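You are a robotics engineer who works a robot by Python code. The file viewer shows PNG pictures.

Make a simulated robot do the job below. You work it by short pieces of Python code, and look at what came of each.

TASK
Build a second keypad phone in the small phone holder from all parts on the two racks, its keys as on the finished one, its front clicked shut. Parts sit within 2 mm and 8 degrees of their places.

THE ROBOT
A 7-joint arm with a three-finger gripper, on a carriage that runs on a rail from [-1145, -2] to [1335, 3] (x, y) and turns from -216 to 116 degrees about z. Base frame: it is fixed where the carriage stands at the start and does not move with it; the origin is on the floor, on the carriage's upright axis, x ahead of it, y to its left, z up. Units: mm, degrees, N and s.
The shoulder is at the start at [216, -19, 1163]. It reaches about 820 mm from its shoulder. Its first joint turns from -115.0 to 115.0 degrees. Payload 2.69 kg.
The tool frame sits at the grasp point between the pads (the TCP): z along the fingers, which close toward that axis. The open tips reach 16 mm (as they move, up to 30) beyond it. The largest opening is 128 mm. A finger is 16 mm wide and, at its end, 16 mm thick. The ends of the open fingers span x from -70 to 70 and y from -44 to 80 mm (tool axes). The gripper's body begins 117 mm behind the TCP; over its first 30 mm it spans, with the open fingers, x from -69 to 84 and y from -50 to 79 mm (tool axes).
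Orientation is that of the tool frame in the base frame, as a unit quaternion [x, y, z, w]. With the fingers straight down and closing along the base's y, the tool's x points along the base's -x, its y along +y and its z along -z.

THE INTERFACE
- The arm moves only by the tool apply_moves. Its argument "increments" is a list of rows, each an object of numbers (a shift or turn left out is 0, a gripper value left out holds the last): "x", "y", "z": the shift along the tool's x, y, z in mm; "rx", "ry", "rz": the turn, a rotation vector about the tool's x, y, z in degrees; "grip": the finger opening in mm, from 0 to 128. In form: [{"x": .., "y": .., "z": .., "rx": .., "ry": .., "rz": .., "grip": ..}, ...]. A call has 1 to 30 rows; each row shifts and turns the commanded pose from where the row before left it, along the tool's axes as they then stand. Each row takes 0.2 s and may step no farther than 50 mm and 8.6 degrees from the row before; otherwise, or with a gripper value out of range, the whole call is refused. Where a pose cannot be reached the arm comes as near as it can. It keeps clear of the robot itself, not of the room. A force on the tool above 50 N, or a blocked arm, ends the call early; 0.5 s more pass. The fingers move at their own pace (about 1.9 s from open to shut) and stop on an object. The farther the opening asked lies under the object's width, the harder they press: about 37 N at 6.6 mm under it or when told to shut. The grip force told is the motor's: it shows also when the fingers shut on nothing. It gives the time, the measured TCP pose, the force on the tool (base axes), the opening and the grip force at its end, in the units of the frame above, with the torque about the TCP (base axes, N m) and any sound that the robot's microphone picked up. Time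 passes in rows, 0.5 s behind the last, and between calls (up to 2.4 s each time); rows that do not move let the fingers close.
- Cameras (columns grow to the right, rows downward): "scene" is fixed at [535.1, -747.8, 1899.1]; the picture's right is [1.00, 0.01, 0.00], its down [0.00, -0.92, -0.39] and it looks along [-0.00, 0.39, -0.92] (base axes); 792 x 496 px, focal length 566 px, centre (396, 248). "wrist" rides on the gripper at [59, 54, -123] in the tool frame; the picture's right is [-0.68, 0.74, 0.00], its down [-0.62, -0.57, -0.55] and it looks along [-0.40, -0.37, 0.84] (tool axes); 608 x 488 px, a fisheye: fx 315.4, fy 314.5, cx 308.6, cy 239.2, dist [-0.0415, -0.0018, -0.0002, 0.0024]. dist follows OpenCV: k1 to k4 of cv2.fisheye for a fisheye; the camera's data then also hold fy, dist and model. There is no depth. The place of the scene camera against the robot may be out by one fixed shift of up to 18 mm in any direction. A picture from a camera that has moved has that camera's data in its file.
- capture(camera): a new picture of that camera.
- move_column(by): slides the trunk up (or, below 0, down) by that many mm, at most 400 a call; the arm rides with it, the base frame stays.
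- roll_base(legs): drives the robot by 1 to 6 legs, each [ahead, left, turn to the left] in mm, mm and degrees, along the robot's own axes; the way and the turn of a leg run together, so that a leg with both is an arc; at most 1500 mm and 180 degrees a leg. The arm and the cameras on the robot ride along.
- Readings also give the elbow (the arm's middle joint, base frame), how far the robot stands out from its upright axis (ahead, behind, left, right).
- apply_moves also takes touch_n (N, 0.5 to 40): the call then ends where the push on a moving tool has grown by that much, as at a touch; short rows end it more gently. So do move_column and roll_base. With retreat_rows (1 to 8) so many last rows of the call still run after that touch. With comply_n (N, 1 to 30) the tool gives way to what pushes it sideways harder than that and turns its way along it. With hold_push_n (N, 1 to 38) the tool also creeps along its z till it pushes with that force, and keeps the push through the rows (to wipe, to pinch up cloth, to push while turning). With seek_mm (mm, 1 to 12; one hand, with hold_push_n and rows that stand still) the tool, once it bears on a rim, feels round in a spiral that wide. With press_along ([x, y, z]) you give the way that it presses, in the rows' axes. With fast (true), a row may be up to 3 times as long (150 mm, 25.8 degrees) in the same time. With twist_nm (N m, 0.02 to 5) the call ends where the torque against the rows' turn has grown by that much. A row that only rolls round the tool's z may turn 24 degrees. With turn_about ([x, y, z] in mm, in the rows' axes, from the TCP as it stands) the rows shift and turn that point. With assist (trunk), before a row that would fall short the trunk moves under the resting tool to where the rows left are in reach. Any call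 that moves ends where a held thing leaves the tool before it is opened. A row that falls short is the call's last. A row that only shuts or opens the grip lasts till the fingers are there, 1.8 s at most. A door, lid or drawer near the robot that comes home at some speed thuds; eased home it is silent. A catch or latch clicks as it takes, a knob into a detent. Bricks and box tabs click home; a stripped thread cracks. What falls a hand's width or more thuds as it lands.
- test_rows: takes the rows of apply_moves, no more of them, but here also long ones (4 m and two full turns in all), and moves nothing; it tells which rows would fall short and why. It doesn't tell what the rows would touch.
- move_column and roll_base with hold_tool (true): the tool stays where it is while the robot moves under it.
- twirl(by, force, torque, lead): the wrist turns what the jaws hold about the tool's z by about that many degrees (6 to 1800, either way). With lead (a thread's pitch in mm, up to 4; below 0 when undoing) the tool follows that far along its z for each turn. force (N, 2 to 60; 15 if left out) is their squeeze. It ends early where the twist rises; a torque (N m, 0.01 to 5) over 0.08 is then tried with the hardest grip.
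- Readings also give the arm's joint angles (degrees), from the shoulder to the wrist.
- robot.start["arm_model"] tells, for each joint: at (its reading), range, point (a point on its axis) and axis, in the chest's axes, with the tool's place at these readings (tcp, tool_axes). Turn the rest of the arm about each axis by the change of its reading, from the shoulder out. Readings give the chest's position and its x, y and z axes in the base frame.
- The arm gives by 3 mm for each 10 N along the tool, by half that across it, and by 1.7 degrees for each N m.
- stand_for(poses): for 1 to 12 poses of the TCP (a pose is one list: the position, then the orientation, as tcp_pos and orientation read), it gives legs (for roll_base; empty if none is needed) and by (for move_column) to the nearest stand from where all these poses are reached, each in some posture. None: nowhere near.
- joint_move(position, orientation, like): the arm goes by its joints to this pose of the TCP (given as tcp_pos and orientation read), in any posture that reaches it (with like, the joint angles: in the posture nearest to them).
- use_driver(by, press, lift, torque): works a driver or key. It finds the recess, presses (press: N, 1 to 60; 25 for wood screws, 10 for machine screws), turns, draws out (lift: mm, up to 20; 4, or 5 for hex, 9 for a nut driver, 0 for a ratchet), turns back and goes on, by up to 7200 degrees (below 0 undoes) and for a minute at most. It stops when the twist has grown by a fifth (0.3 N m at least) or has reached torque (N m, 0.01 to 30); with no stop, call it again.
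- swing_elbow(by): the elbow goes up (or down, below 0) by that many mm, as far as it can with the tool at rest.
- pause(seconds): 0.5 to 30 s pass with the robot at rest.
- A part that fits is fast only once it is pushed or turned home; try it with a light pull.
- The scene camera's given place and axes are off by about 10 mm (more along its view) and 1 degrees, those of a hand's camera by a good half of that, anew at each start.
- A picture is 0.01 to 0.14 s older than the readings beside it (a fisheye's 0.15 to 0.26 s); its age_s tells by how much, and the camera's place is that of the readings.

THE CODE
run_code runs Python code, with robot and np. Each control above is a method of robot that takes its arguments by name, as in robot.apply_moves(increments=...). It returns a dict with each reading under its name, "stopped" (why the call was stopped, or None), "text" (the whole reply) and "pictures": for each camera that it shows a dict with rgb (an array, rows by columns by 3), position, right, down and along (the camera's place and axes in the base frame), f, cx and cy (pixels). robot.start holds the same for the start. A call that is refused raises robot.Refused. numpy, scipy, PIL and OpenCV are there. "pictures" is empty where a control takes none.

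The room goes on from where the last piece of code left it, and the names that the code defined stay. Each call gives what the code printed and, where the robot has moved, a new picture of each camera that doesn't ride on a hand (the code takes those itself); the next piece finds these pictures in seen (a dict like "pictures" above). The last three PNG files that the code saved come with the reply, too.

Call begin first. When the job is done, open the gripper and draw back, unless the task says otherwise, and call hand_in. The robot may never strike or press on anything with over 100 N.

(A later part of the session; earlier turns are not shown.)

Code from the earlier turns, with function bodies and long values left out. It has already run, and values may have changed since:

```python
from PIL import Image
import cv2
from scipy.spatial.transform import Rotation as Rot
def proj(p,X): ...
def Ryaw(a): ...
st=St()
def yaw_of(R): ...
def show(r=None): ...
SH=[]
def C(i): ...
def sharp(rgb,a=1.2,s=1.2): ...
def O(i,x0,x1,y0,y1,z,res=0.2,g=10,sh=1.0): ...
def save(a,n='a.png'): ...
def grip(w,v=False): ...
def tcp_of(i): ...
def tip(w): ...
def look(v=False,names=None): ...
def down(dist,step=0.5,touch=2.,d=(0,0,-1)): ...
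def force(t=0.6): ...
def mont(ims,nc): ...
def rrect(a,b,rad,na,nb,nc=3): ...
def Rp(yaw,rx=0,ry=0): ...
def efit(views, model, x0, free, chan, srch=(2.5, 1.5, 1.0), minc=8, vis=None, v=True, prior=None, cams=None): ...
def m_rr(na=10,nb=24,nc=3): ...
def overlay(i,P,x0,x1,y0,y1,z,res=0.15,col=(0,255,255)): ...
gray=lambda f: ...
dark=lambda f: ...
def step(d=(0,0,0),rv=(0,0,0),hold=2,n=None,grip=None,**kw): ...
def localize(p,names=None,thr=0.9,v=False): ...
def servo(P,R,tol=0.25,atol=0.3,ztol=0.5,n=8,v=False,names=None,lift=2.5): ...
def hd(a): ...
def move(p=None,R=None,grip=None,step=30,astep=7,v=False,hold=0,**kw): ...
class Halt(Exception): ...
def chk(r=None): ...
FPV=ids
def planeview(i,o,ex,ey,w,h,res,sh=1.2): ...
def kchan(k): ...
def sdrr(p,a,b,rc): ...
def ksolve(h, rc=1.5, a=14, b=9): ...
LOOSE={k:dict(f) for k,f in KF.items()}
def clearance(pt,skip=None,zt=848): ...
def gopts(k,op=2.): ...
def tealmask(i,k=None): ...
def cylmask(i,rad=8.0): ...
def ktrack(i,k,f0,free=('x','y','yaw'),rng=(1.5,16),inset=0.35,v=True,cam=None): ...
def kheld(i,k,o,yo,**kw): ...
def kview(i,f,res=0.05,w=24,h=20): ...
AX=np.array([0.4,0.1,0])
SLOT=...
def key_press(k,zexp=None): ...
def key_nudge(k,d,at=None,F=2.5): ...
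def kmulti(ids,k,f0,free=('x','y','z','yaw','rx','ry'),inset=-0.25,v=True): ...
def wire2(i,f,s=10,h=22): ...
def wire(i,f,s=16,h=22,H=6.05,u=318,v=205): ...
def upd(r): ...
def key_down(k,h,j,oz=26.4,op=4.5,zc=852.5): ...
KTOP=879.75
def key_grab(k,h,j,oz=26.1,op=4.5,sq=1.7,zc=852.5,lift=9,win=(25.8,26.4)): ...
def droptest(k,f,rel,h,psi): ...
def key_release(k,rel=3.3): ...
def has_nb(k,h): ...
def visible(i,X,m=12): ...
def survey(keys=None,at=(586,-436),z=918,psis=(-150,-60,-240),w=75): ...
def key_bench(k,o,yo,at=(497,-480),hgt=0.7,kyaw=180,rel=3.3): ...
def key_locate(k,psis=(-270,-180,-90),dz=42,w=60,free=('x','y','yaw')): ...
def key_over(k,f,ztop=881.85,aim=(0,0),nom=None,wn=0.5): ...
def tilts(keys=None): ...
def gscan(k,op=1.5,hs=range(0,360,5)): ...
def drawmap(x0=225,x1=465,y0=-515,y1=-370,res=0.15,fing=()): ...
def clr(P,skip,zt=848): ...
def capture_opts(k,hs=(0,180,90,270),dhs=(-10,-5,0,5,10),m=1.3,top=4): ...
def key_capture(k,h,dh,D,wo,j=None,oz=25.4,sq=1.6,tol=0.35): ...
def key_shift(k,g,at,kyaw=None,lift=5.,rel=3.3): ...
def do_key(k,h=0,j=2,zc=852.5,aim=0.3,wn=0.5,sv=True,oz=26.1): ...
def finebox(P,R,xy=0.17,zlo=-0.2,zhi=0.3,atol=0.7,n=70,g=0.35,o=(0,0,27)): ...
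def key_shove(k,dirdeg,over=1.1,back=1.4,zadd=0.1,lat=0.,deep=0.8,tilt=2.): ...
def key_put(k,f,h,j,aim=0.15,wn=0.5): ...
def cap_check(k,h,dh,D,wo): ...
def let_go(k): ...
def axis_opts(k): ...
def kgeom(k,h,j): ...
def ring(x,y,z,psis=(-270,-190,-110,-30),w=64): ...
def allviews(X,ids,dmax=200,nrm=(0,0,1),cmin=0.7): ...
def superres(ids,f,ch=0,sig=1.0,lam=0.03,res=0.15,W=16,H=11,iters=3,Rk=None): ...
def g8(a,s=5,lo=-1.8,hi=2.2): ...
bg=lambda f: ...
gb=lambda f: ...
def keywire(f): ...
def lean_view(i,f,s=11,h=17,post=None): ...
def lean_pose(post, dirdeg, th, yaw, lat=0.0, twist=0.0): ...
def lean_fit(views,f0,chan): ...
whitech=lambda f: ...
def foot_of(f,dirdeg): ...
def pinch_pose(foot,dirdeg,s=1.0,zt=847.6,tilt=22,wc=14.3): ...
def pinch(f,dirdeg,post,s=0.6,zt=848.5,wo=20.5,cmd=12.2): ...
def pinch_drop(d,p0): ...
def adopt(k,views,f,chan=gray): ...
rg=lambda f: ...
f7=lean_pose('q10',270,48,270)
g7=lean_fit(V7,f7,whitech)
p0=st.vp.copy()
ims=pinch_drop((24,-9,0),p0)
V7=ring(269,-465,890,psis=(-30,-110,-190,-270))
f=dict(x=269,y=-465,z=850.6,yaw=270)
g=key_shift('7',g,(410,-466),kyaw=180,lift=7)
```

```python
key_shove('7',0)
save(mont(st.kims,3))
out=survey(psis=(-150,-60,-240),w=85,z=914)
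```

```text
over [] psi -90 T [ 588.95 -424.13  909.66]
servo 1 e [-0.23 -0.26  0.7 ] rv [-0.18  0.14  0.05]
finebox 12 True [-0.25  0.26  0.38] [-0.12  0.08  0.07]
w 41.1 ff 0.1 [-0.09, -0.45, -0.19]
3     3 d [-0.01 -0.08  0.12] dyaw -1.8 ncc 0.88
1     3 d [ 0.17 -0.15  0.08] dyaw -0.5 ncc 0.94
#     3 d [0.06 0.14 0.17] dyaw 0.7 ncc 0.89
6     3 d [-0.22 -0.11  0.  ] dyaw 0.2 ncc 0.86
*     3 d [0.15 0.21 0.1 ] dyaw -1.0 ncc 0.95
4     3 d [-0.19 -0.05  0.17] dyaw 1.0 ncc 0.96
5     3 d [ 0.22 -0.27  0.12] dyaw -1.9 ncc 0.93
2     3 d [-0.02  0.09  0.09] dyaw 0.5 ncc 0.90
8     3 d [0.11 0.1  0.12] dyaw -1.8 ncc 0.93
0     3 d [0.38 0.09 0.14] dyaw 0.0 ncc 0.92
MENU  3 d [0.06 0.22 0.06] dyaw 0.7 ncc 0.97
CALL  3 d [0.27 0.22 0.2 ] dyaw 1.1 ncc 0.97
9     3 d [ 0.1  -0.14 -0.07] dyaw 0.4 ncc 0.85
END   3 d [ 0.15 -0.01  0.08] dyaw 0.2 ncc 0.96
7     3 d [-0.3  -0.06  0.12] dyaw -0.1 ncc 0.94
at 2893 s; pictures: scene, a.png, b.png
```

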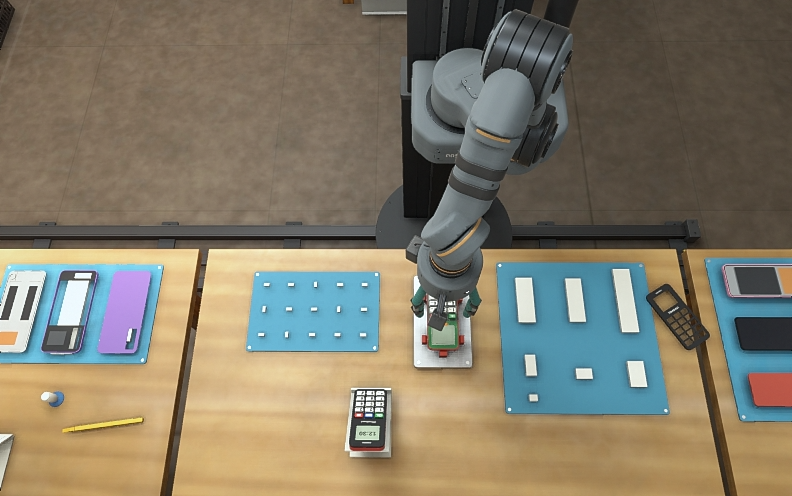

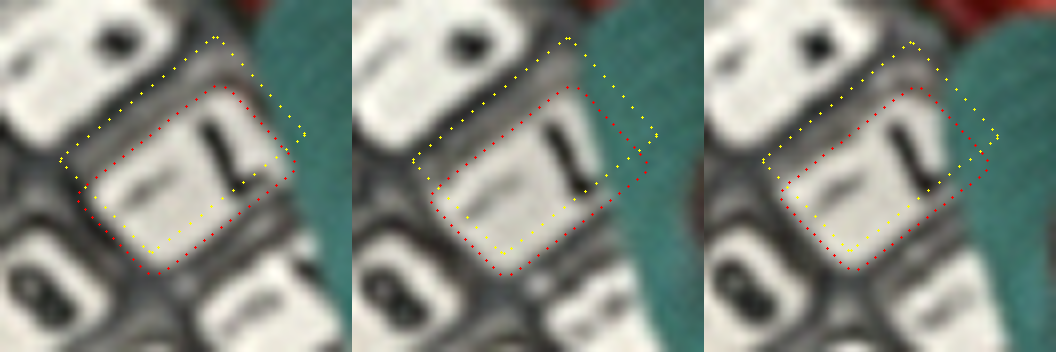

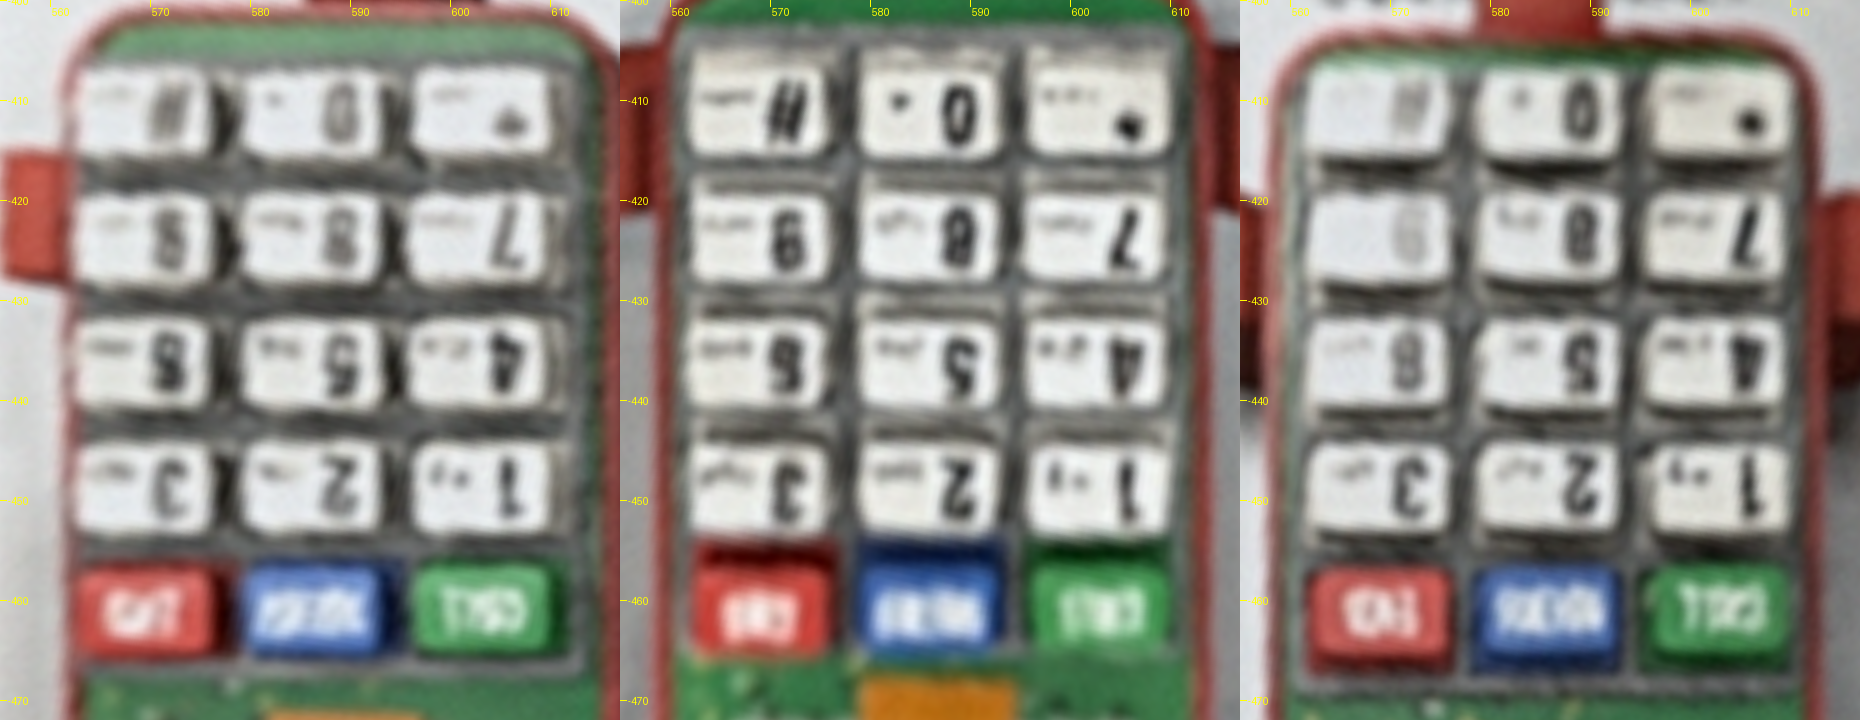

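```python
print(FPV)
ims=[]
for i in FPV[:3]:
    u=proj(C(i),[460,-625,895.])[0].astype(int);u=np.clip(u,[75,75],[533,413])
    ims.append(cv2.resize(sharp(SH[i]['rgb'],1.0)[u[1]-75:u[1]+75,u[0]-75:u[0]+75],None,fx=4,fy=4,interpolation=cv2.INTER_CUBIC))
save(mont(ims,3))
mine=np.mean([planeview(i,[585.9,-436.3,879.8],np.array([-1,0,0.]),np.array([0,-1,0.]),58,68,0.1,1.5).astype(np.float32) for i in st.sv],0)
save(mine.astype(np.uint8),'b.png')
```

```text
[324, 325, 326]
at 2893 s; pictures: a.png, b.png
```

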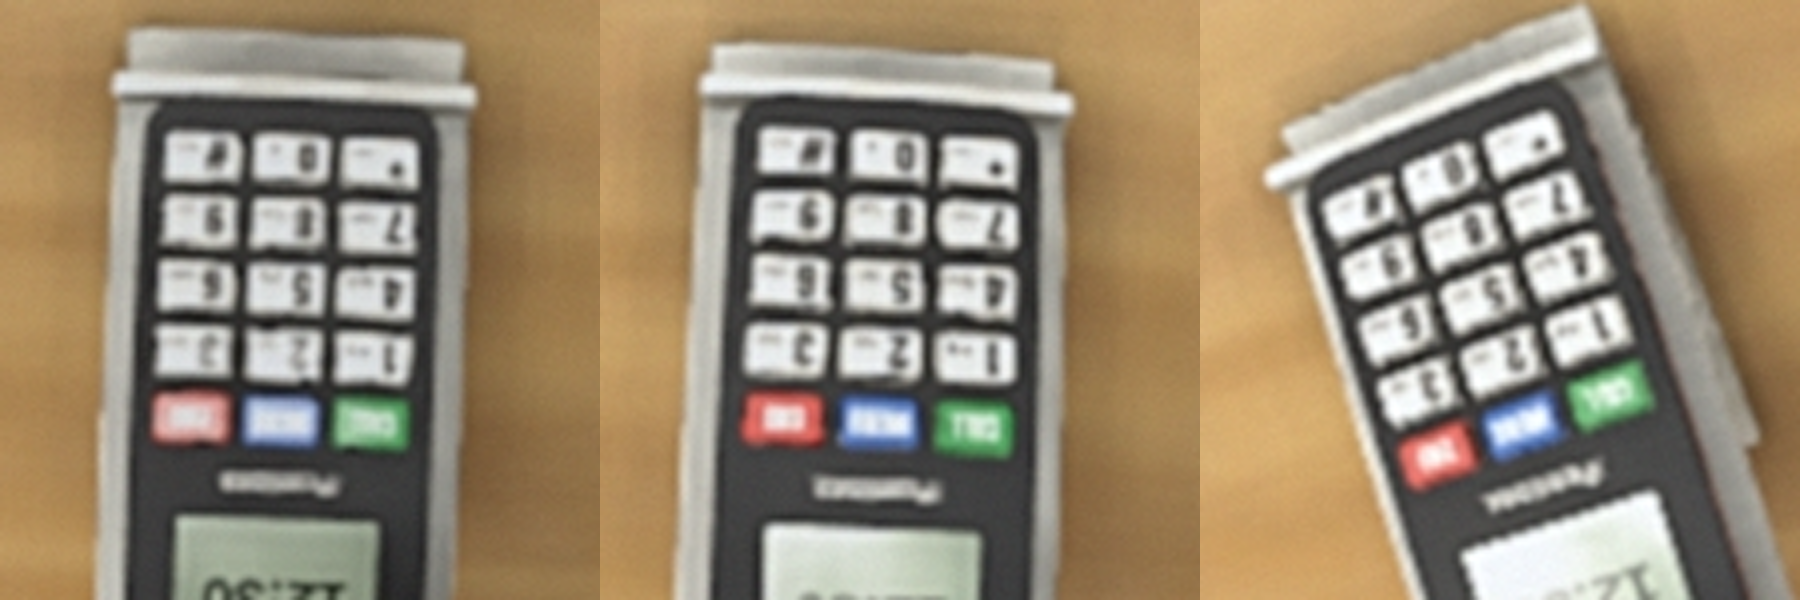

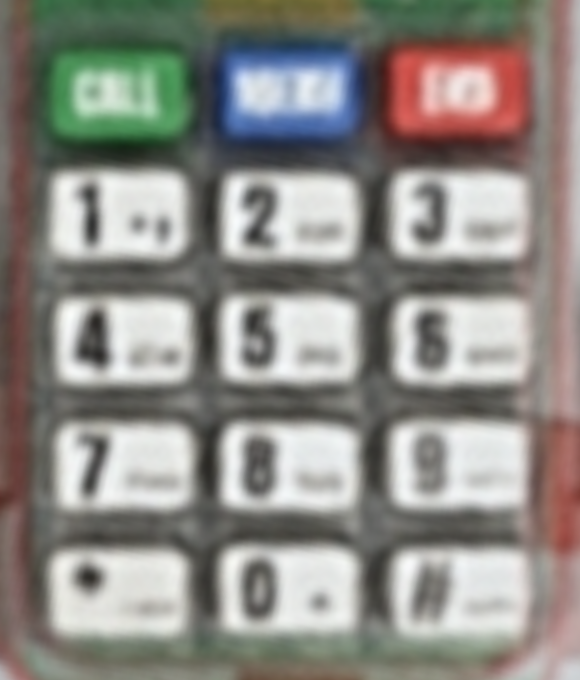

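```python
ims=[]
for k in ('5','6','8','9'):
    X=SLOT[k]+[0,0,KTOP];v=[i for _,i in allviews(X,range(1492,len(SH)),dmax=200,cmin=0.8)][:25]
    f=dict(x=out[k]['x'],y=out[k]['y'],z=879.85,yaw=out[k]['yaw'])
    T,x1=superres(v,f,ch=1,sig=1.0,lam=0.15);ims.append(g8(x1,4,-3.5,1.2));print(k,len(v))
save(mont(ims,4),'c.png')
move((st.p[0],st.p[1],960));chk()
VF=[]
for (x,y,psi) in ((990,-440,-150),(1010,-450,-60),(1020,-445,-240)):
    move((x,y,930),psi,grip=110,hold=2);chk();force(0.5);VF.append(look(v=True))
show()
save(mont([O(i,950,1100,-530,-370,845,0.25) for i in VF],3))
```

```text
rms 0.186
5 25
rms 0.201
6 12
rms 0.224
8 25
rms 0.33
9 25
loc 1792 77 [] [-0.63 -2.48  0.35 -0.   -0.01 -0.06] mad 0.09
loc 1793 92 ['b2'] [ 0.32  1.08 -0.01 -0.    0.02  0.18] mad 0.07
loc 1794 67 ['b2'] [ 0.06  0.69 -0.05  0.1   0.01  0.07] mad 0.08
t 2907.9 p [1019.3 -445.4  930.9] yaw 120.0 z [-0.001, 0.003, -1.0] w 109.1 ff 0.1 F [0.7, 0.4, -0.5] q [-67.6, 30.5, 34.6, 88.0, -18.4, 67.4, 168.3] stop None
   > mean force: [-0.33, -0.14, 0.16]
at 2908 s; pictures: scene, c.png, a.png
```

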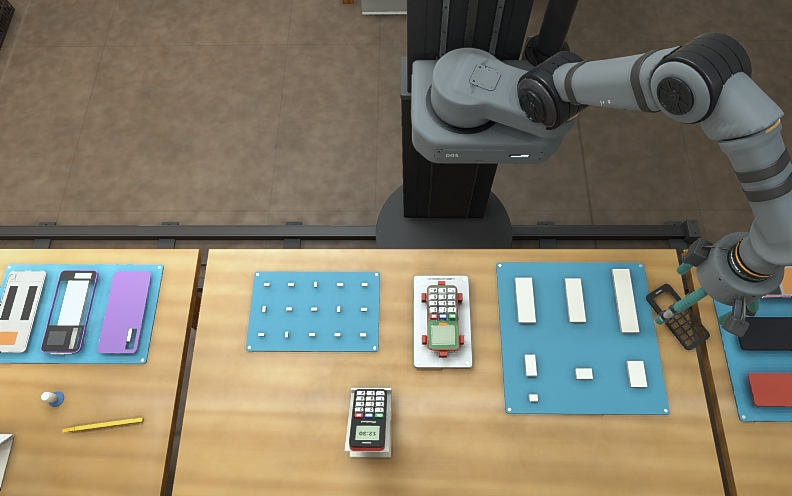

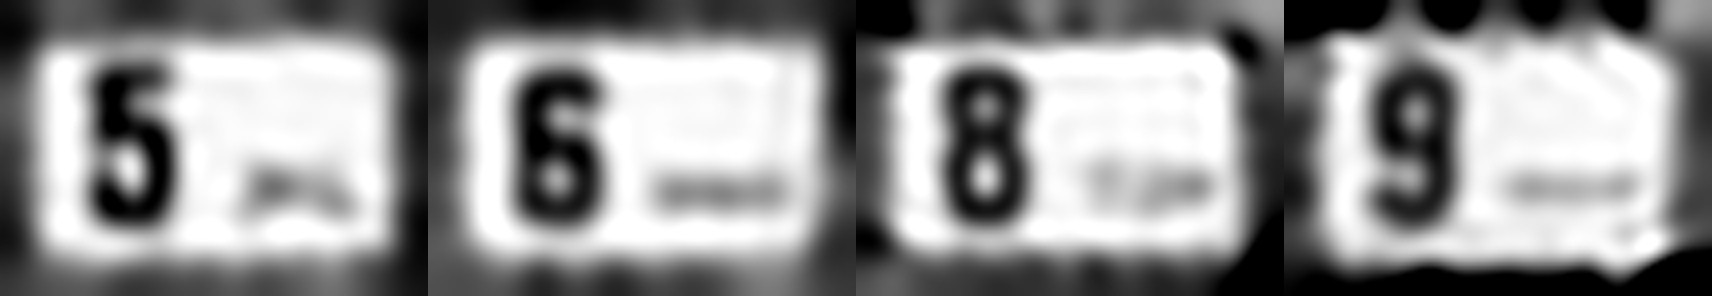

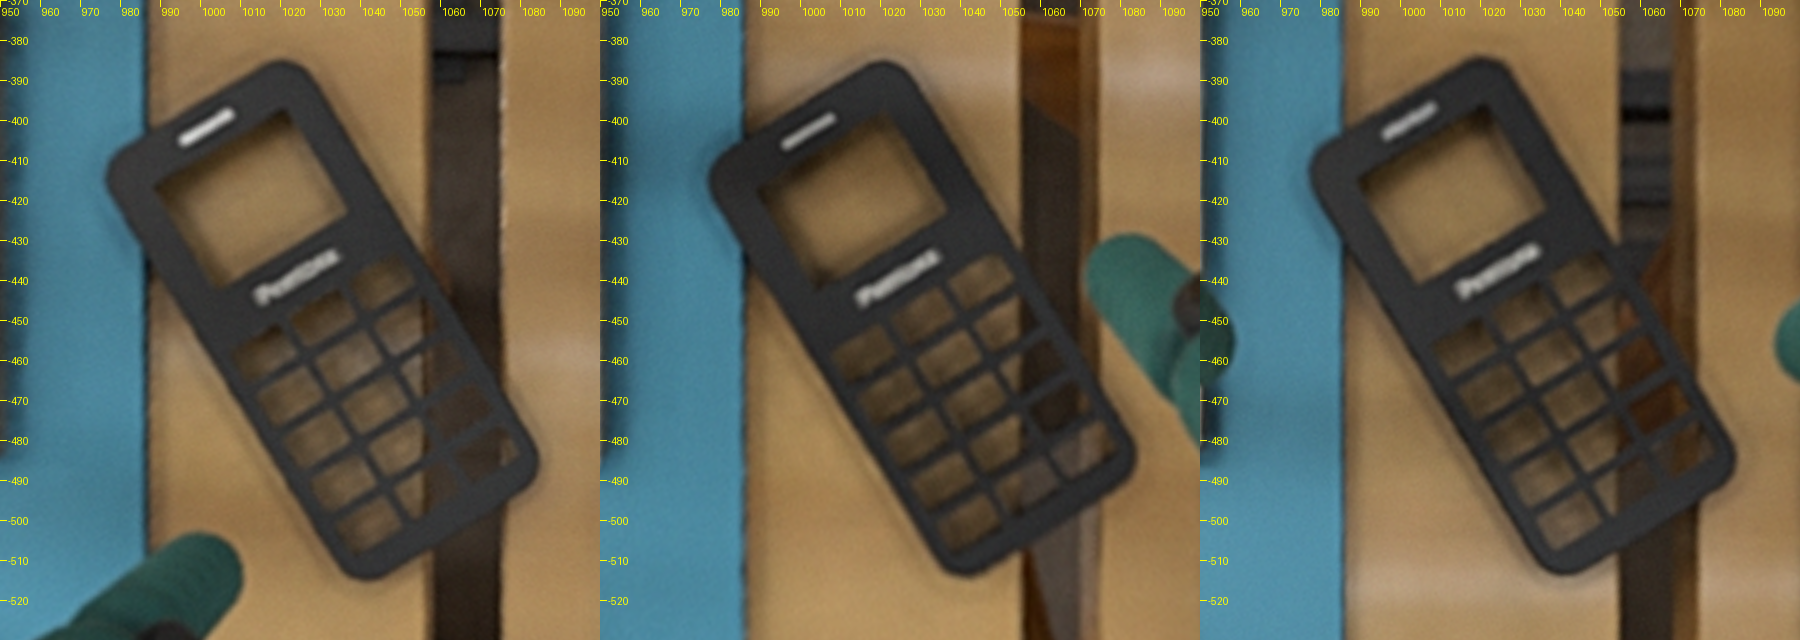

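```python
for (x,y,psi) in ((1025,-450,-190),(1025,-450,-110),(1025,-450,-20),(1025,-450,30)):
    move((x,y,905),psi,grip=120,hold=2);chk();force(0.5);VF.append(look(v=True));print(st.q)
fc=dict(x=1030,y=-449.5,z=847,yaw=30.5,rx=0,ry=0,a=58,b=124,r=8.)
fc=efit(VF,m_rr(10,24,4),fc,['x','y','z','yaw','rx','ry','a','b','r'],dark,srch=(3,2,1.2,1),vis=lambda d:d<-0.05)
P,N=m_rr(20,40,5)(fc)
save(mont([overlay(i,P,960,1100,-525,-375,fc['z'],0.25) for i in VF[1:]],3))
```

```text
loc 1795 66 ['b2', 'b3'] [ 0.58 -4.16 -0.5   0.63  0.27 -0.29] mad 0.08
[-61.4  21.8  36.8  90.9 -16.6  60.9 122.9]
loc 1796 81 ['b3'] [ 0.59 -2.85 -0.81  0.    0.14 -0.06] mad 0.09
[-52.1   9.4  35.3  93.2 -16.   60.   46.1]
loc 1797 93 ['b2'] [-0.43 -1.04 -0.25  0.06  0.08  0.02] mad 0.05
[-39.7  -8.   35.5  93.4 -15.9  59.9 -38.8]
loc 1798 72 ['b2', 'b3'] [-0.71  0.65  0.44 -0.02 -0.04  0.11] mad 0.03
[-33.7 -16.5  36.1  92.  -16.5  60.7 -86.5]
{'x': 1031.23, 'y': -449.78, 'z': 846.13, 'yaw': 31.33, 'rx': 1.23, 'ry': 2.4, 'a': 58.0, 'b': 123.4, 'r': 8.79, '_n': 307.0, '_mad': 0.2}
at 2920 s; pictures: scene, a.png
```

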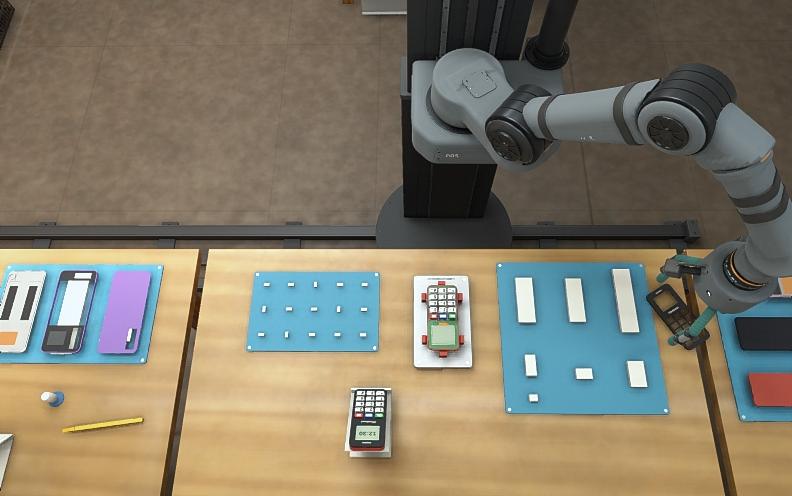

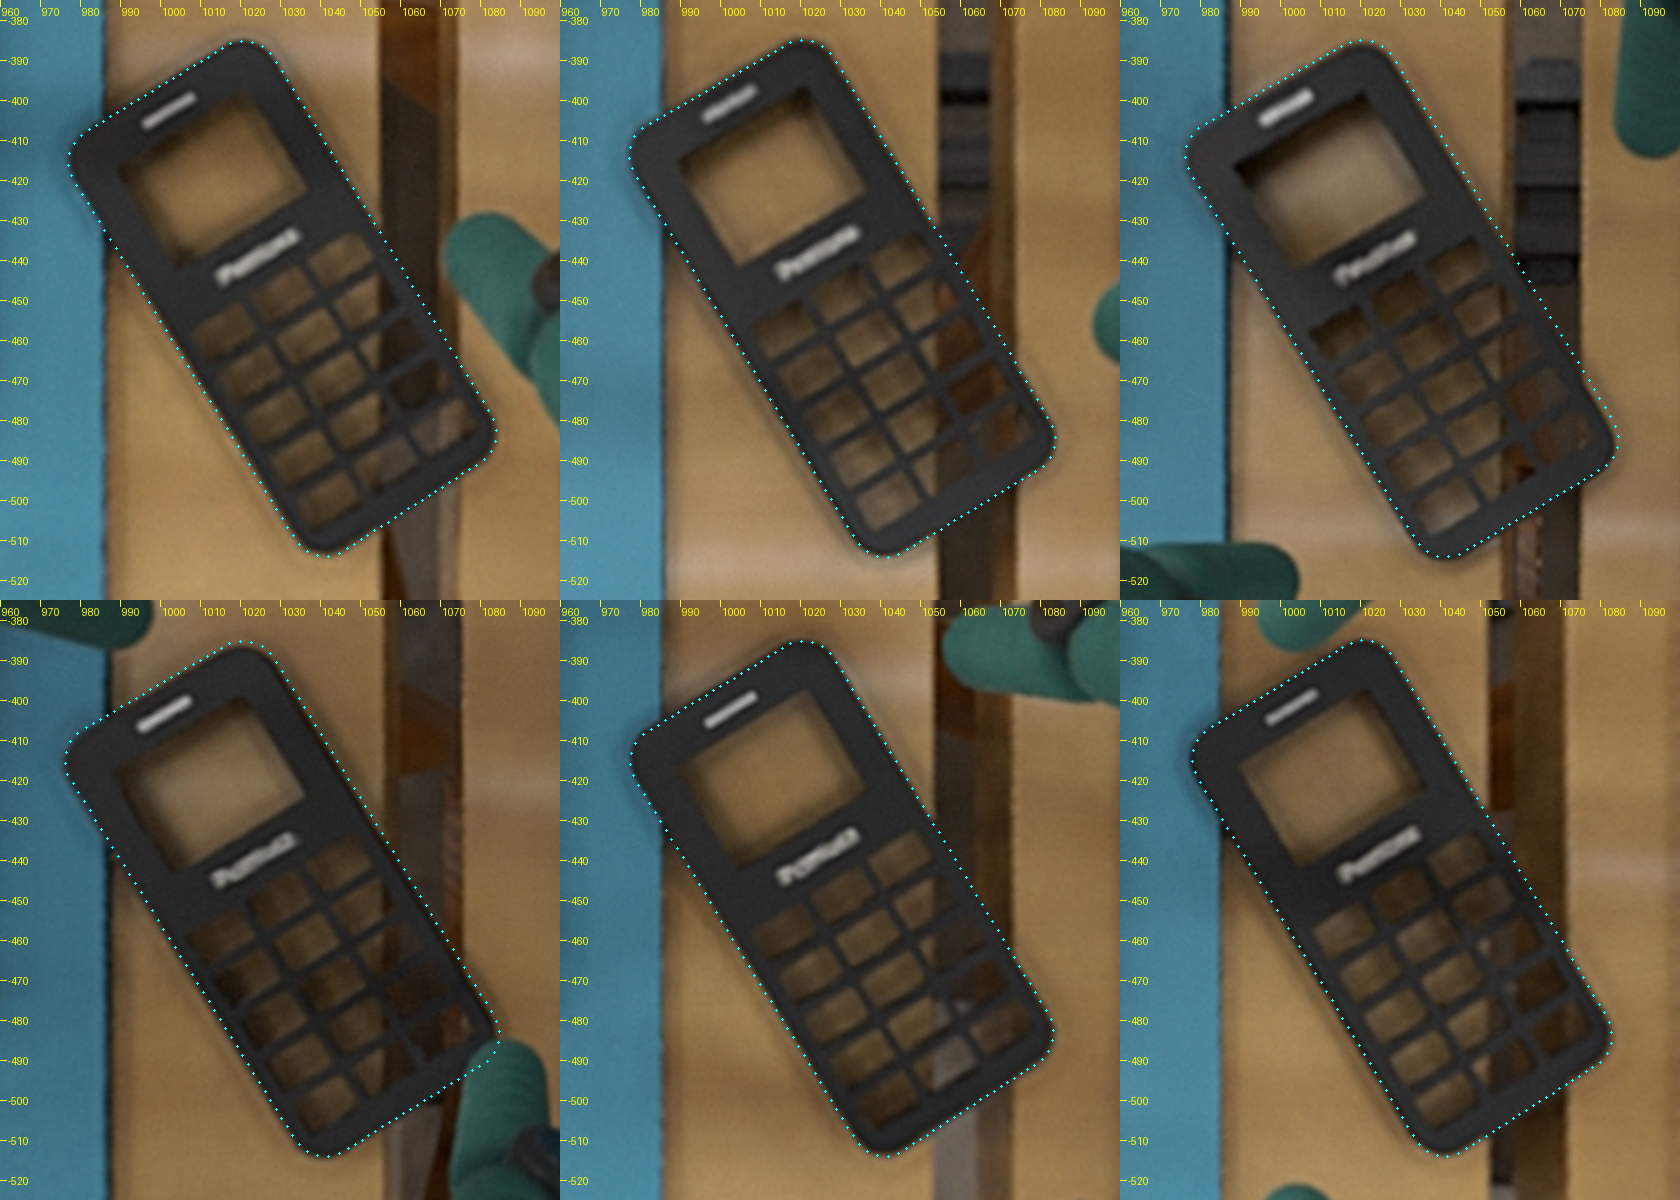

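```python
CG=dict(a=58.,b=123.6,r=8.8,ha=14.6,hb=10.,hy=-24.,hx=0.,wa=39.,wb=30.,wy=33.)
def cover_pts(x,parts='ohw'):
    Ps=[];Ns=[]
    if 'o' in parts: P,N=rrect(x['a'],x['b'],x['r'],12,28,4);Ps.append(P);Ns.append(N)
    if 'w' in parts: P,N=rrect(x['wa'],x['wb'],2.5,10,8,0);Ps.append(P+[0,x['wy'],0]);Ns.append(-N)
    if 'h' in parts:
        for r in range(5):
            for c in range(3):
                P,N=rrect(x['ha'],x['hb'],2.5,3,2,0);Ps.append(P+[x['hx']+(c-1)*17,x['hy']+(2-r)*12.5,0]);Ns.append(-N)
    return np.vstack(Ps),np.vstack(Ns)
def m_cover(parts='ohw'):
    def m(x):
        P,N=cover_pts(x,parts);R=Rp(x['yaw'],x.get('rx',0),x.get('ry',0))
        return P@R.T+[x['x'],x['y'],x['z']],N@R.T
    return m
f=dict(fc,**CG);f.update(rx=1.27,ry=2.1,z=846.4)
f=efit(VF,m_cover(),f,['x','y','z','yaw','a','b','r','ha','hb','hy','hx','wa','wb','wy'],dark,srch=(2,1.2,0.8),minc=4,vis=lambda d:d<-0.05)
per=[]
for i in VF:
    g=efit([i],m_cover(),f,['x','y','yaw','ha','hb','hy','wa','wb','wy','a','b'] if 0 else ['x','y','yaw'],dark,srch=(1.2,0.8),minc=4,vis=lambda d:d<-0.05,v=False);per.append(g)
    print(i,np.round([g['x'],g['y'],g['yaw']],2),g['_n'],round(g['_mad'],2))
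R=Rp(f['yaw'],f['rx'],f['ry'])
ims=[planeview(i,[g['x'],g['y'],g['z']],Rp(g['yaw'],g['rx'],g['ry'])[:,0],Rp(g['yaw'],g['rx'],g['ry'])[:,1],70,134,0.125,1.2) for i,g in zip(VF,per)]
mx=np.max([gray(a.astype(np.float32))/np.median(gray(a.astype(np.float32))[200:330,200:360]) for a in ims],0)
mx=cv2.cvtColor(np.clip(mx*200,0,255).astype(np.uint8),cv2.COLOR_GRAY2RGB)
for q in cover_pts(f)[0]: cv2.circle(mx,(int((q[0]+35)/0.125),int((67-q[1])/0.125)),1,(255,0,0),-1)
save(np.hstack([np.clip(ims[4]*1.6,0,255).astype(np.uint8),np.clip(ims[6]*1.6,0,255).astype(np.uint8),mx]))
fc=f
```

```text
{'x': 1031.21, 'y': -449.87, 'z': 846.05, 'yaw': 31.33, 'rx': 1.27, 'ry': 2.1, 'a': 58.08, 'b': 123.51, 'r': 8.89, '_n': 723.0, '_mad': 0.17, 'ha': 14.39, 'hb': 9.97, 'hy': -24.27, 'hx': 0.11, 'wa': 37.74, 'wb': 26.83, 'wy': 32.97}
1792 [1031.18 -449.93   31.26] 95 0.11
1793 [1031.34 -449.74   31.37] 116 0.16
1794 [1030.89 -449.26   31.42] 110 0.13
1795 [1030.58 -450.33   31.08] 119 0.12
1796 [1030.7  -450.57   31.31] 112 0.14
1797 [1031.31 -449.86   31.32] 124 0.12
1798 [1031.09 -449.67   31.34] 118 0.12
at 2920 s; pictures: a.png
```

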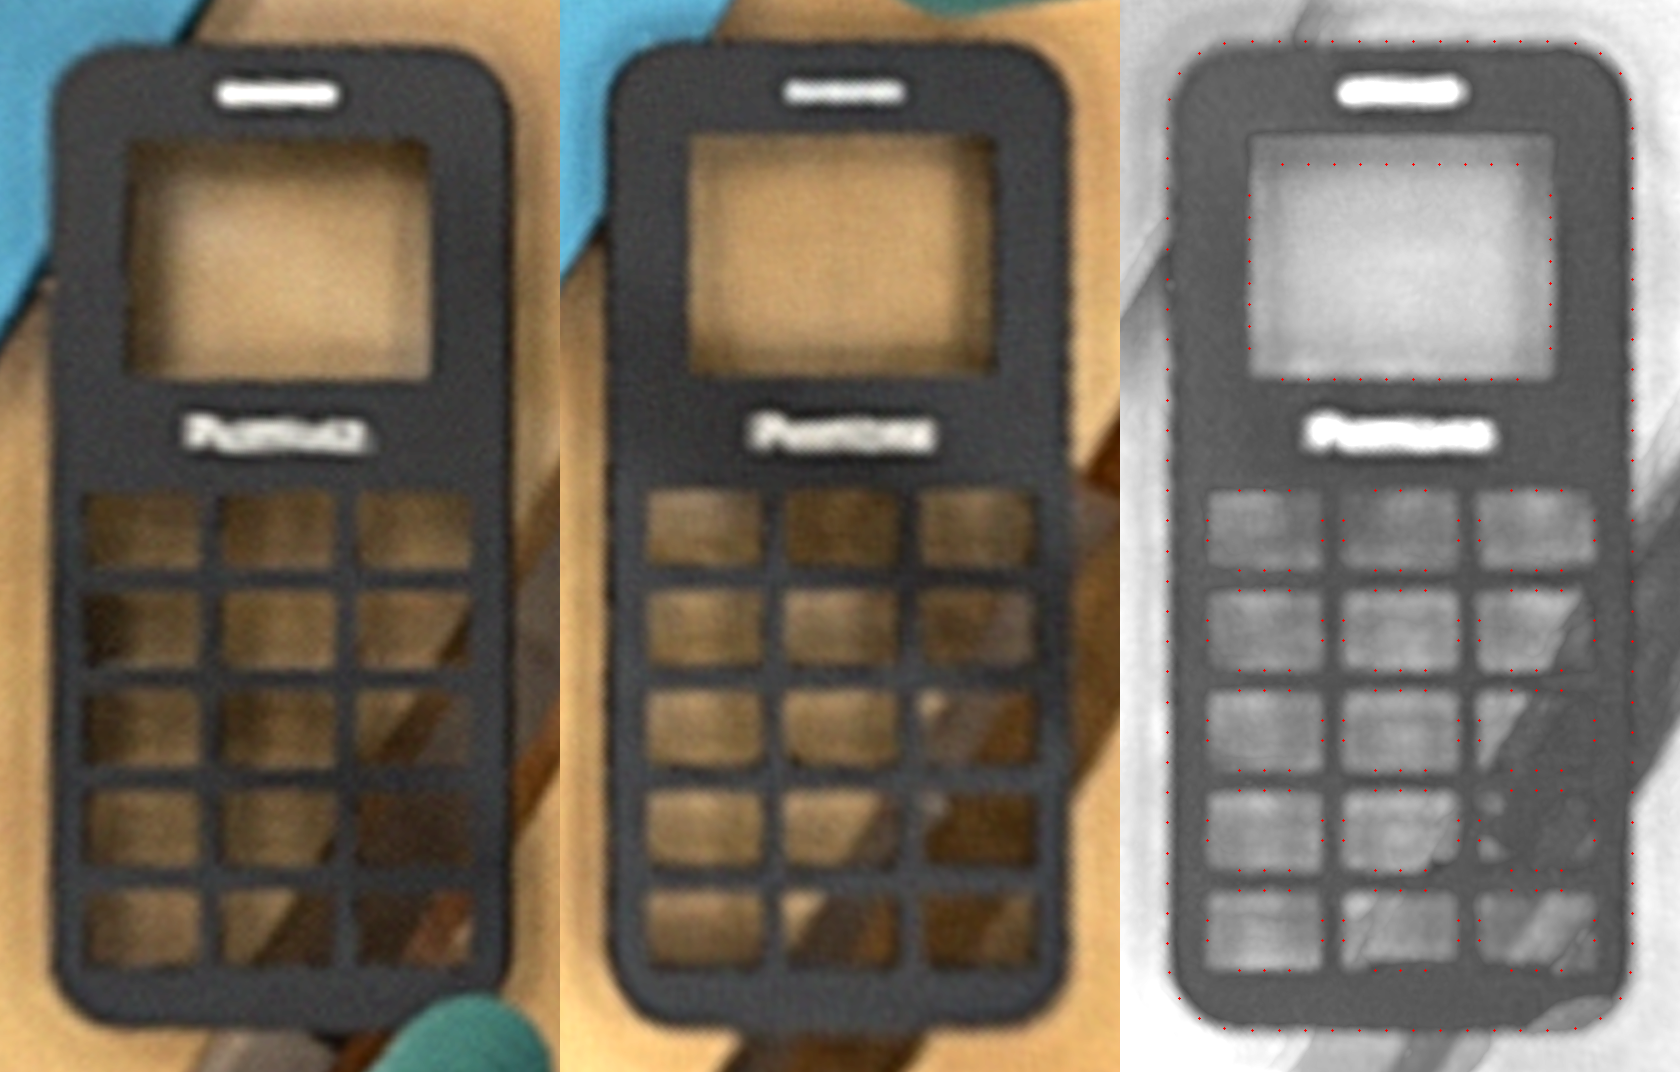

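```python
f=dict(fc,wb=30.5,wy=35.)
f=efit(VF,m_cover(),f,['x','y','z','yaw','a','b','r','ha','hb','hy','hx','wa','wb','wy'],dark,srch=(1.2,0.8),minc=4,vis=lambda d:d<-0.05);fc=f
CG={k:float(fc[k]) for k in CG}
def cover_view(i,f0,free=('x','y','yaw'),parts='ohw',srch=(2,1.2,0.8),**kw):
    return efit([i],m_cover(parts),f0,list(free),dark,srch=srch,minc=4,vis=lambda d:d<-0.05,**kw)
def cover_grasp(f,depth=3.0,wc=82.6):
    Rc=Rp(f['yaw'],f['rx'],f['ry']);R=Rc@Ryaw(30)      # finger 3 on the +x side of the cover
    X=np.array([f['x'],f['y'],f['z']])+Rc@[-12.33,0,-depth]
    o=AX.copy();o[2]=tip(wc)-0.55
    return X-R@o,R
T,R=cover_grasp(fc);print(T,yaw_of(R),R[:,2],tip(89),tip(82.6))
move((T[0],T[1],905),R,grip=89.5,hold=2);chk()
i=servo(T+[0,0,14],R,tol=0.6,ztol=1,atol=0.5,n=4);localize(i,v=True)
g=cover_view(i,fc);g6=cover_view(i,g,free=('x','y','z','yaw','rx','ry'),srch=(1,0.8));show()
Image.fromarray(SH[i]['rgb']).resize((1216,976),Image.BICUBIC).save('a.png')
```

```text
{'x': 1031.22, 'y': -449.87, 'z': 846.02, 'yaw': 31.31, 'rx': 1.27, 'ry': 2.1, 'a': 58.1, 'b': 123.53, 'r': 8.88, '_n': 702.0, '_mad': 0.16, 'ha': 14.38, 'hb': 9.95, 'hy': -24.27, 'hx': 0.11, 'wa': 37.8, 'wb': 30.66, 'wy': 34.9}
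[1022.   -455.97  870.51] 61.3106110149936 [-0.04 -0.   -1.  ] 26.59342071759321 27.620652236929182
servo 2 e [ 0.13 -0.27  0.08] rv [-0.01  0.13 -0.02]
loc 1801 64 ['b3'] [-0.22 -0.17  1.33 -0.04 -0.01 -0.02] mad 0.04
{'x': 1031.26, 'y': -449.5, 'z': 846.02, 'yaw': 31.4, 'rx': 1.27, 'ry': 2.1, 'a': 58.1, 'b': 123.53, 'r': 8.88, '_n': 86.0, '_mad': 0.09, 'ha': 14.38, 'hb': 9.95, 'hy': -24.27, 'hx': 0.11, 'wa': 37.8, 'wb': 30.66, 'wy': 34.9}
{'x': 1030.92, 'y': -449.52, 'z': 846.69, 'yaw': 31.25, 'rx': 1.03, 'ry': 2.87, 'a': 58.1, 'b': 123.53, 'r': 8.88, '_n': 86.0, '_mad': 0.09, 'ha': 14.38, 'hb': 9.95, 'hy': -24.27, 'hx': 0.11, 'wa': 37.8, 'wb': 30.66, 'wy': 34.9}
t 2923.8 p [1022.4 -455.8  885.2] yaw 61.3 z [-0.038, 0.001, -0.999] w 89.3 ff 0.1 F [-0.6, 0.0, -0.8] q [-30.6, -20.6, 40.4, 89.2, -18.1, 61.0, -115.8] stop None
   > mean force: [-0.06, 0.18, -0.18]
   > joints allow a turn about the tool's z of: [310.0, -60.0]
at 2924 s; pictures: scene, a.png
```

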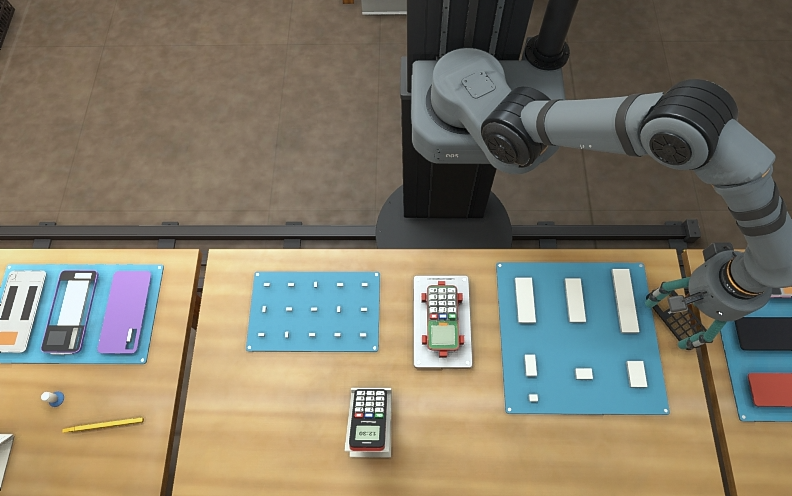

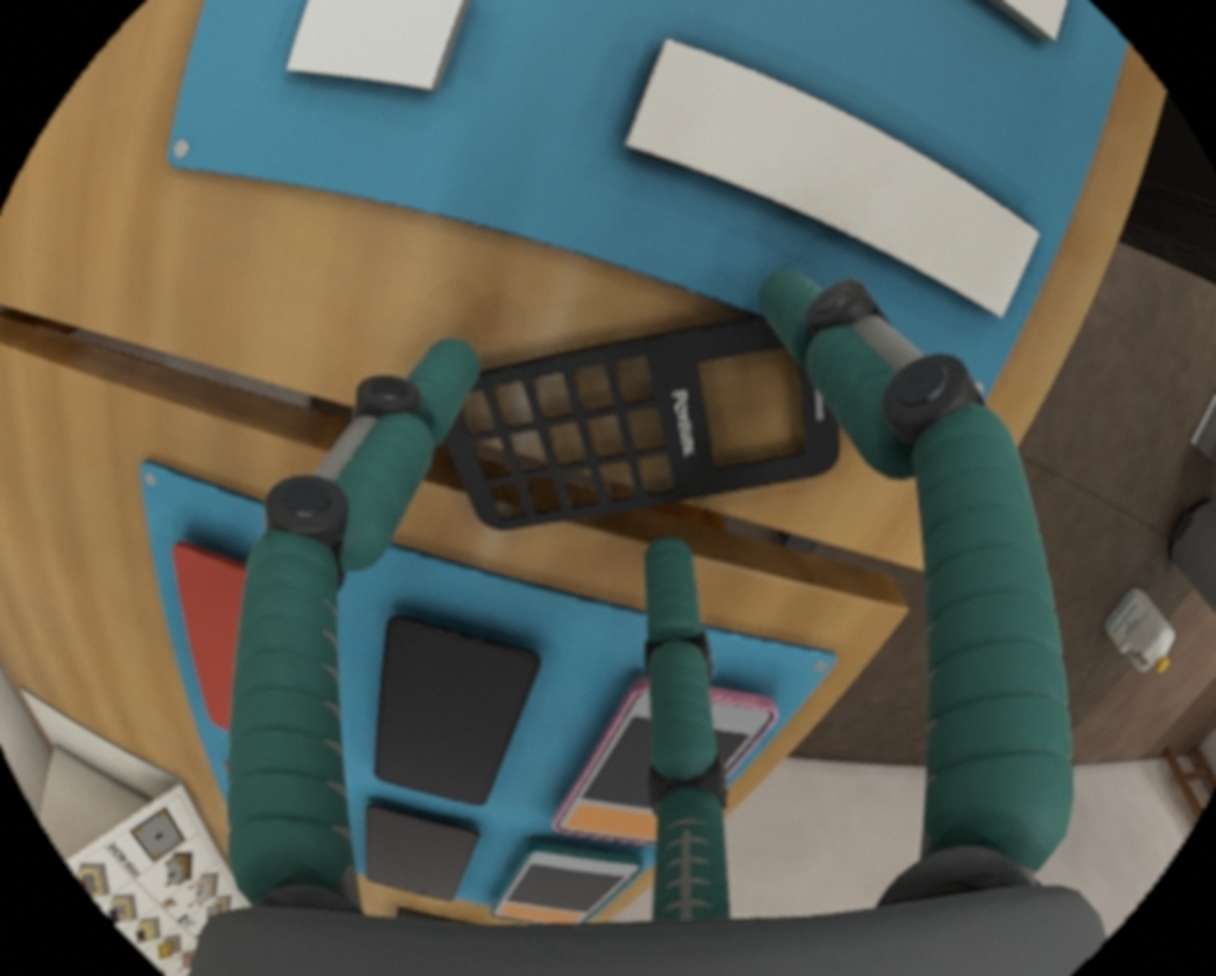

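```python
T,R=cover_grasp(dict(fc,x=1031.15,y=-449.65),depth=2.9)
r=down(st.vp[2]-T[2]-4,step=1,touch=2.5);chk()
i=servo(T+[0,0,3.5],R,tol=0.5,ztol=0.7,atol=0.4,n=4,lift=1.5)
r=down(st.vp[2]-T[2]-0.3,step=0.4,touch=2.)
if r['stopped']: show();look();print('touch at',st.vp-T);raise Halt('touch')
i=finebox(T,R,xy=0.5,zlo=-0.3,zhi=0.3,atol=0.5,n=30)
grip(79.8);F=force(0.7);i=look();print('w',st.w,'ff',st.r['finger_force'],F,st.vp-T)
g0=cover_view(i,fc);P,Rr=tcp_of(i);print('in hand',Rr.T@(np.array([g0['x'],g0['y'],g0['z']])-P))
Image.fromarray(SH[i]['rgb'][110:330,180:460]).resize((1400,1100),Image.BICUBIC).save('a.png');IC0=i
```

```text
servo 3 e [ 0.15  0.51 -0.33] rv [-0.05  0.24 -0.01]
finebox 7 True [0.45 0.39 0.15] [-0.02  0.2  -0.  ]
w 81.9 ff 10.5 [-0.09  0.06  0.06] [-0.11  0.38  0.24]
{'x': 1031.68, 'y': -449.57, 'z': 846.02, 'yaw': 31.27, 'rx': 1.27, 'ry': 2.1, 'a': 58.1, 'b': 123.53, 'r': 8.88, '_n': 80.0, '_mad': 0.09, 'ha': 14.38, 'hb': 9.95, 'hy': -24.27, 'hx': 0.11, 'wa': 37.8, 'wb': 30.66, 'wy': 34.9}
in hand [-10.3   -6.69  24.42]
at 2939 s; pictures: scene, a.png
```

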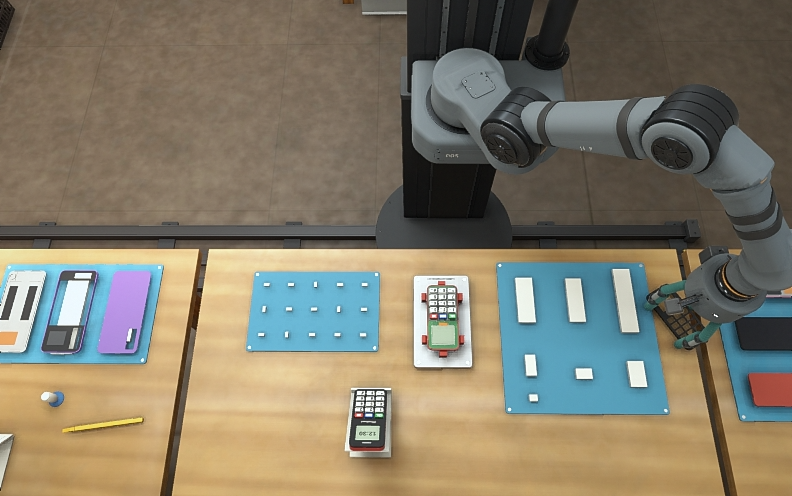

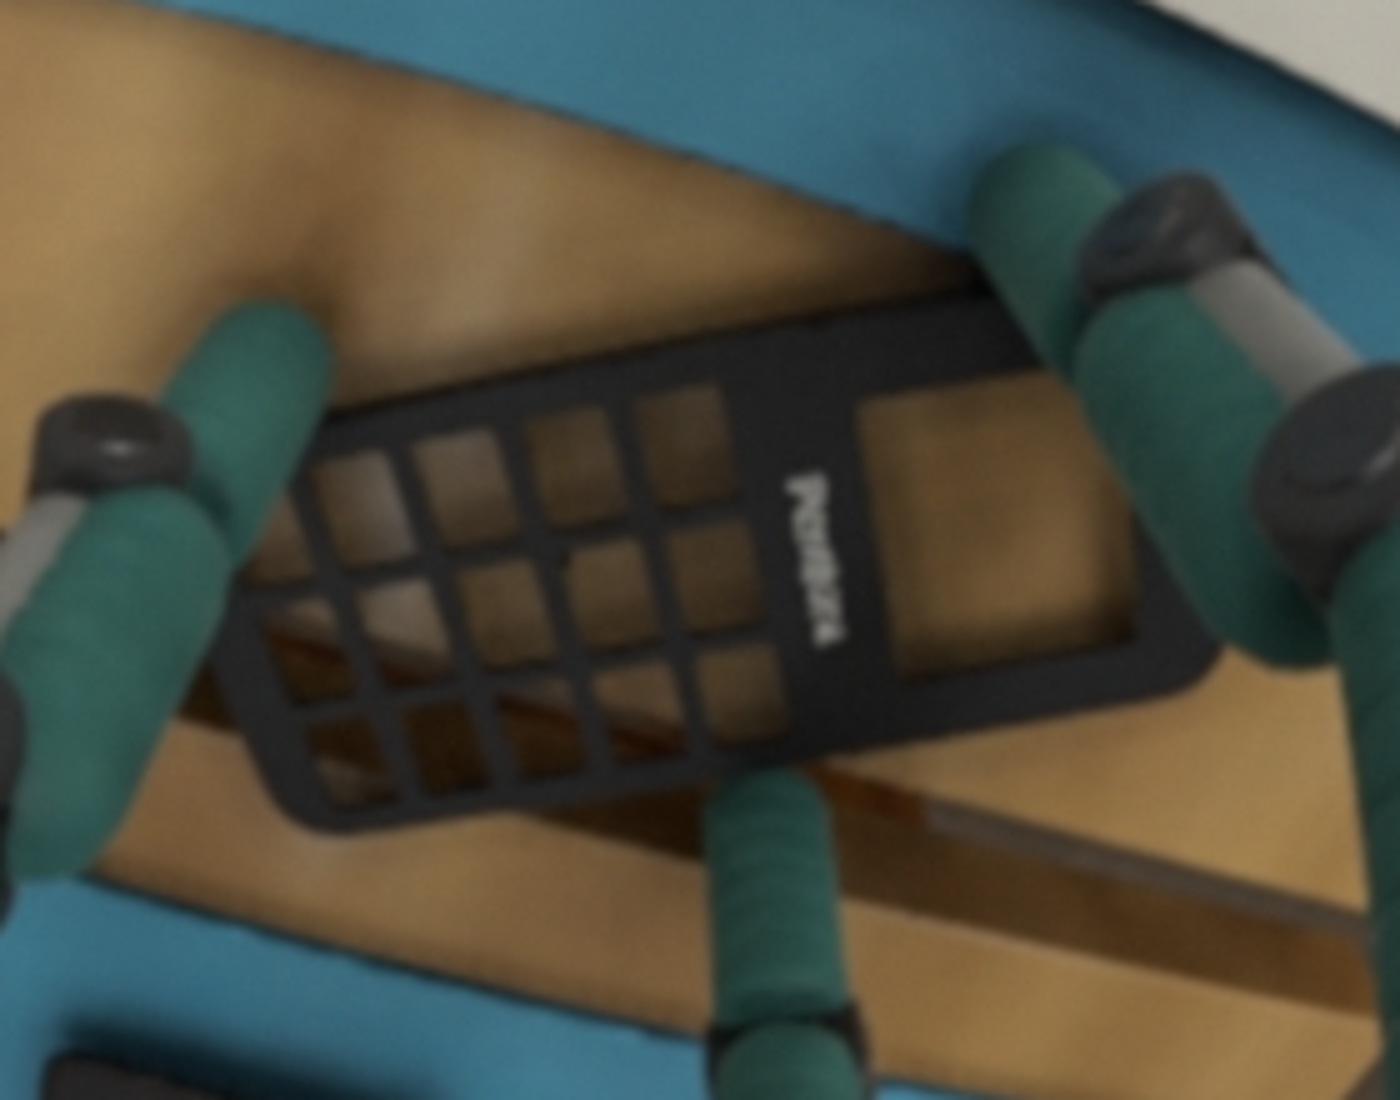

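```python
def to_hand(i,f):
    P,R=tcp_of(i);return R.T@(np.array([f['x'],f['y'],f['z']])-P),R.T@Rp(f['yaw'],f['rx'],f['ry'])
def from_hand(i,H):
    P,R=tcp_of(i);X=P+R@H[0];Ro=R@H[1];y=np.degrees(np.arctan2(Ro[1,0],Ro[0,0]));rv=Rot.from_matrix(Rp(y).T@Ro).as_rotvec(degrees=True)
    return dict(CG,x=X[0],y=X[1],z=X[2],yaw=y,rx=rv[0],ry=rv[1])
def held_cover(i,H,free=('x','y','z','yaw','rx','ry'),parts='ohw',v=True):
    g=cover_view(i,from_hand(i,H),free=free,parts=parts,srch=(1.5,1.,0.8),v=False);H2=to_hand(i,g)
    if v: print(i,'o',H2[0].round(2),'rot vs nominal',Rot.from_matrix(Ryaw(30)@H2[1]).as_rotvec(degrees=True).round(2),'n',g['_n'],'mad %.2f'%g['_mad'],'w',SH[i]['w'])
    return g,H2
H0=to_hand(IC0,g0)
g,H=held_cover(IC0,H0)
step((0,0,5),n=6);chk();force(0.6);i=look();g,H=held_cover(i,H0);held_cover(i,H0,free=('x','y','yaw'))
force(4);i=look();g,H=held_cover(i,H0);held_cover(i,H0,free=('x','y','yaw'));show()
Image.fromarray(SH[i]['rgb'][110:330,180:460]).resize((1400,1100),Image.BICUBIC).save('a.png')
```

```text
1814 o [-10.04  -6.31  23.59] rot vs nominal [-0.13  1.01 -0.21] n 78 mad 0.08 w 81.9
1815 o [-10.    -6.39  23.67] rot vs nominal [-0.1   0.81 -0.21] n 73 mad 0.07 w 81.9
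1815 o [-10.23  -6.76  24.41] rot vs nominal [ 0.13  0.16 -0.04] n 76 mad 0.11 w 81.9
1816 o [-9.94 -6.15 23.4 ] rot vs nominal [-0.04  0.91 -0.17] n 71 mad 0.09 w 81.9
1816 o [-10.28  -6.7   24.42] rot vs nominal [ 0.14  0.16 -0.1 ] n 75 mad 0.11 w 81.9
t 2945.5 p [1021.8 -456.6  875.5] yaw 61.2 z [-0.037, -0.001, -0.999] w 81.9 ff 10.8 F [0.1, 0.2, 0.1] q [-30.3, -21.0, 41.4, 89.8, -17.6, 59.1, -115.0] stop None
   > mean force: [-0.13, -0.09, -0.04]
at 2946 s; pictures: scene, a.png
```

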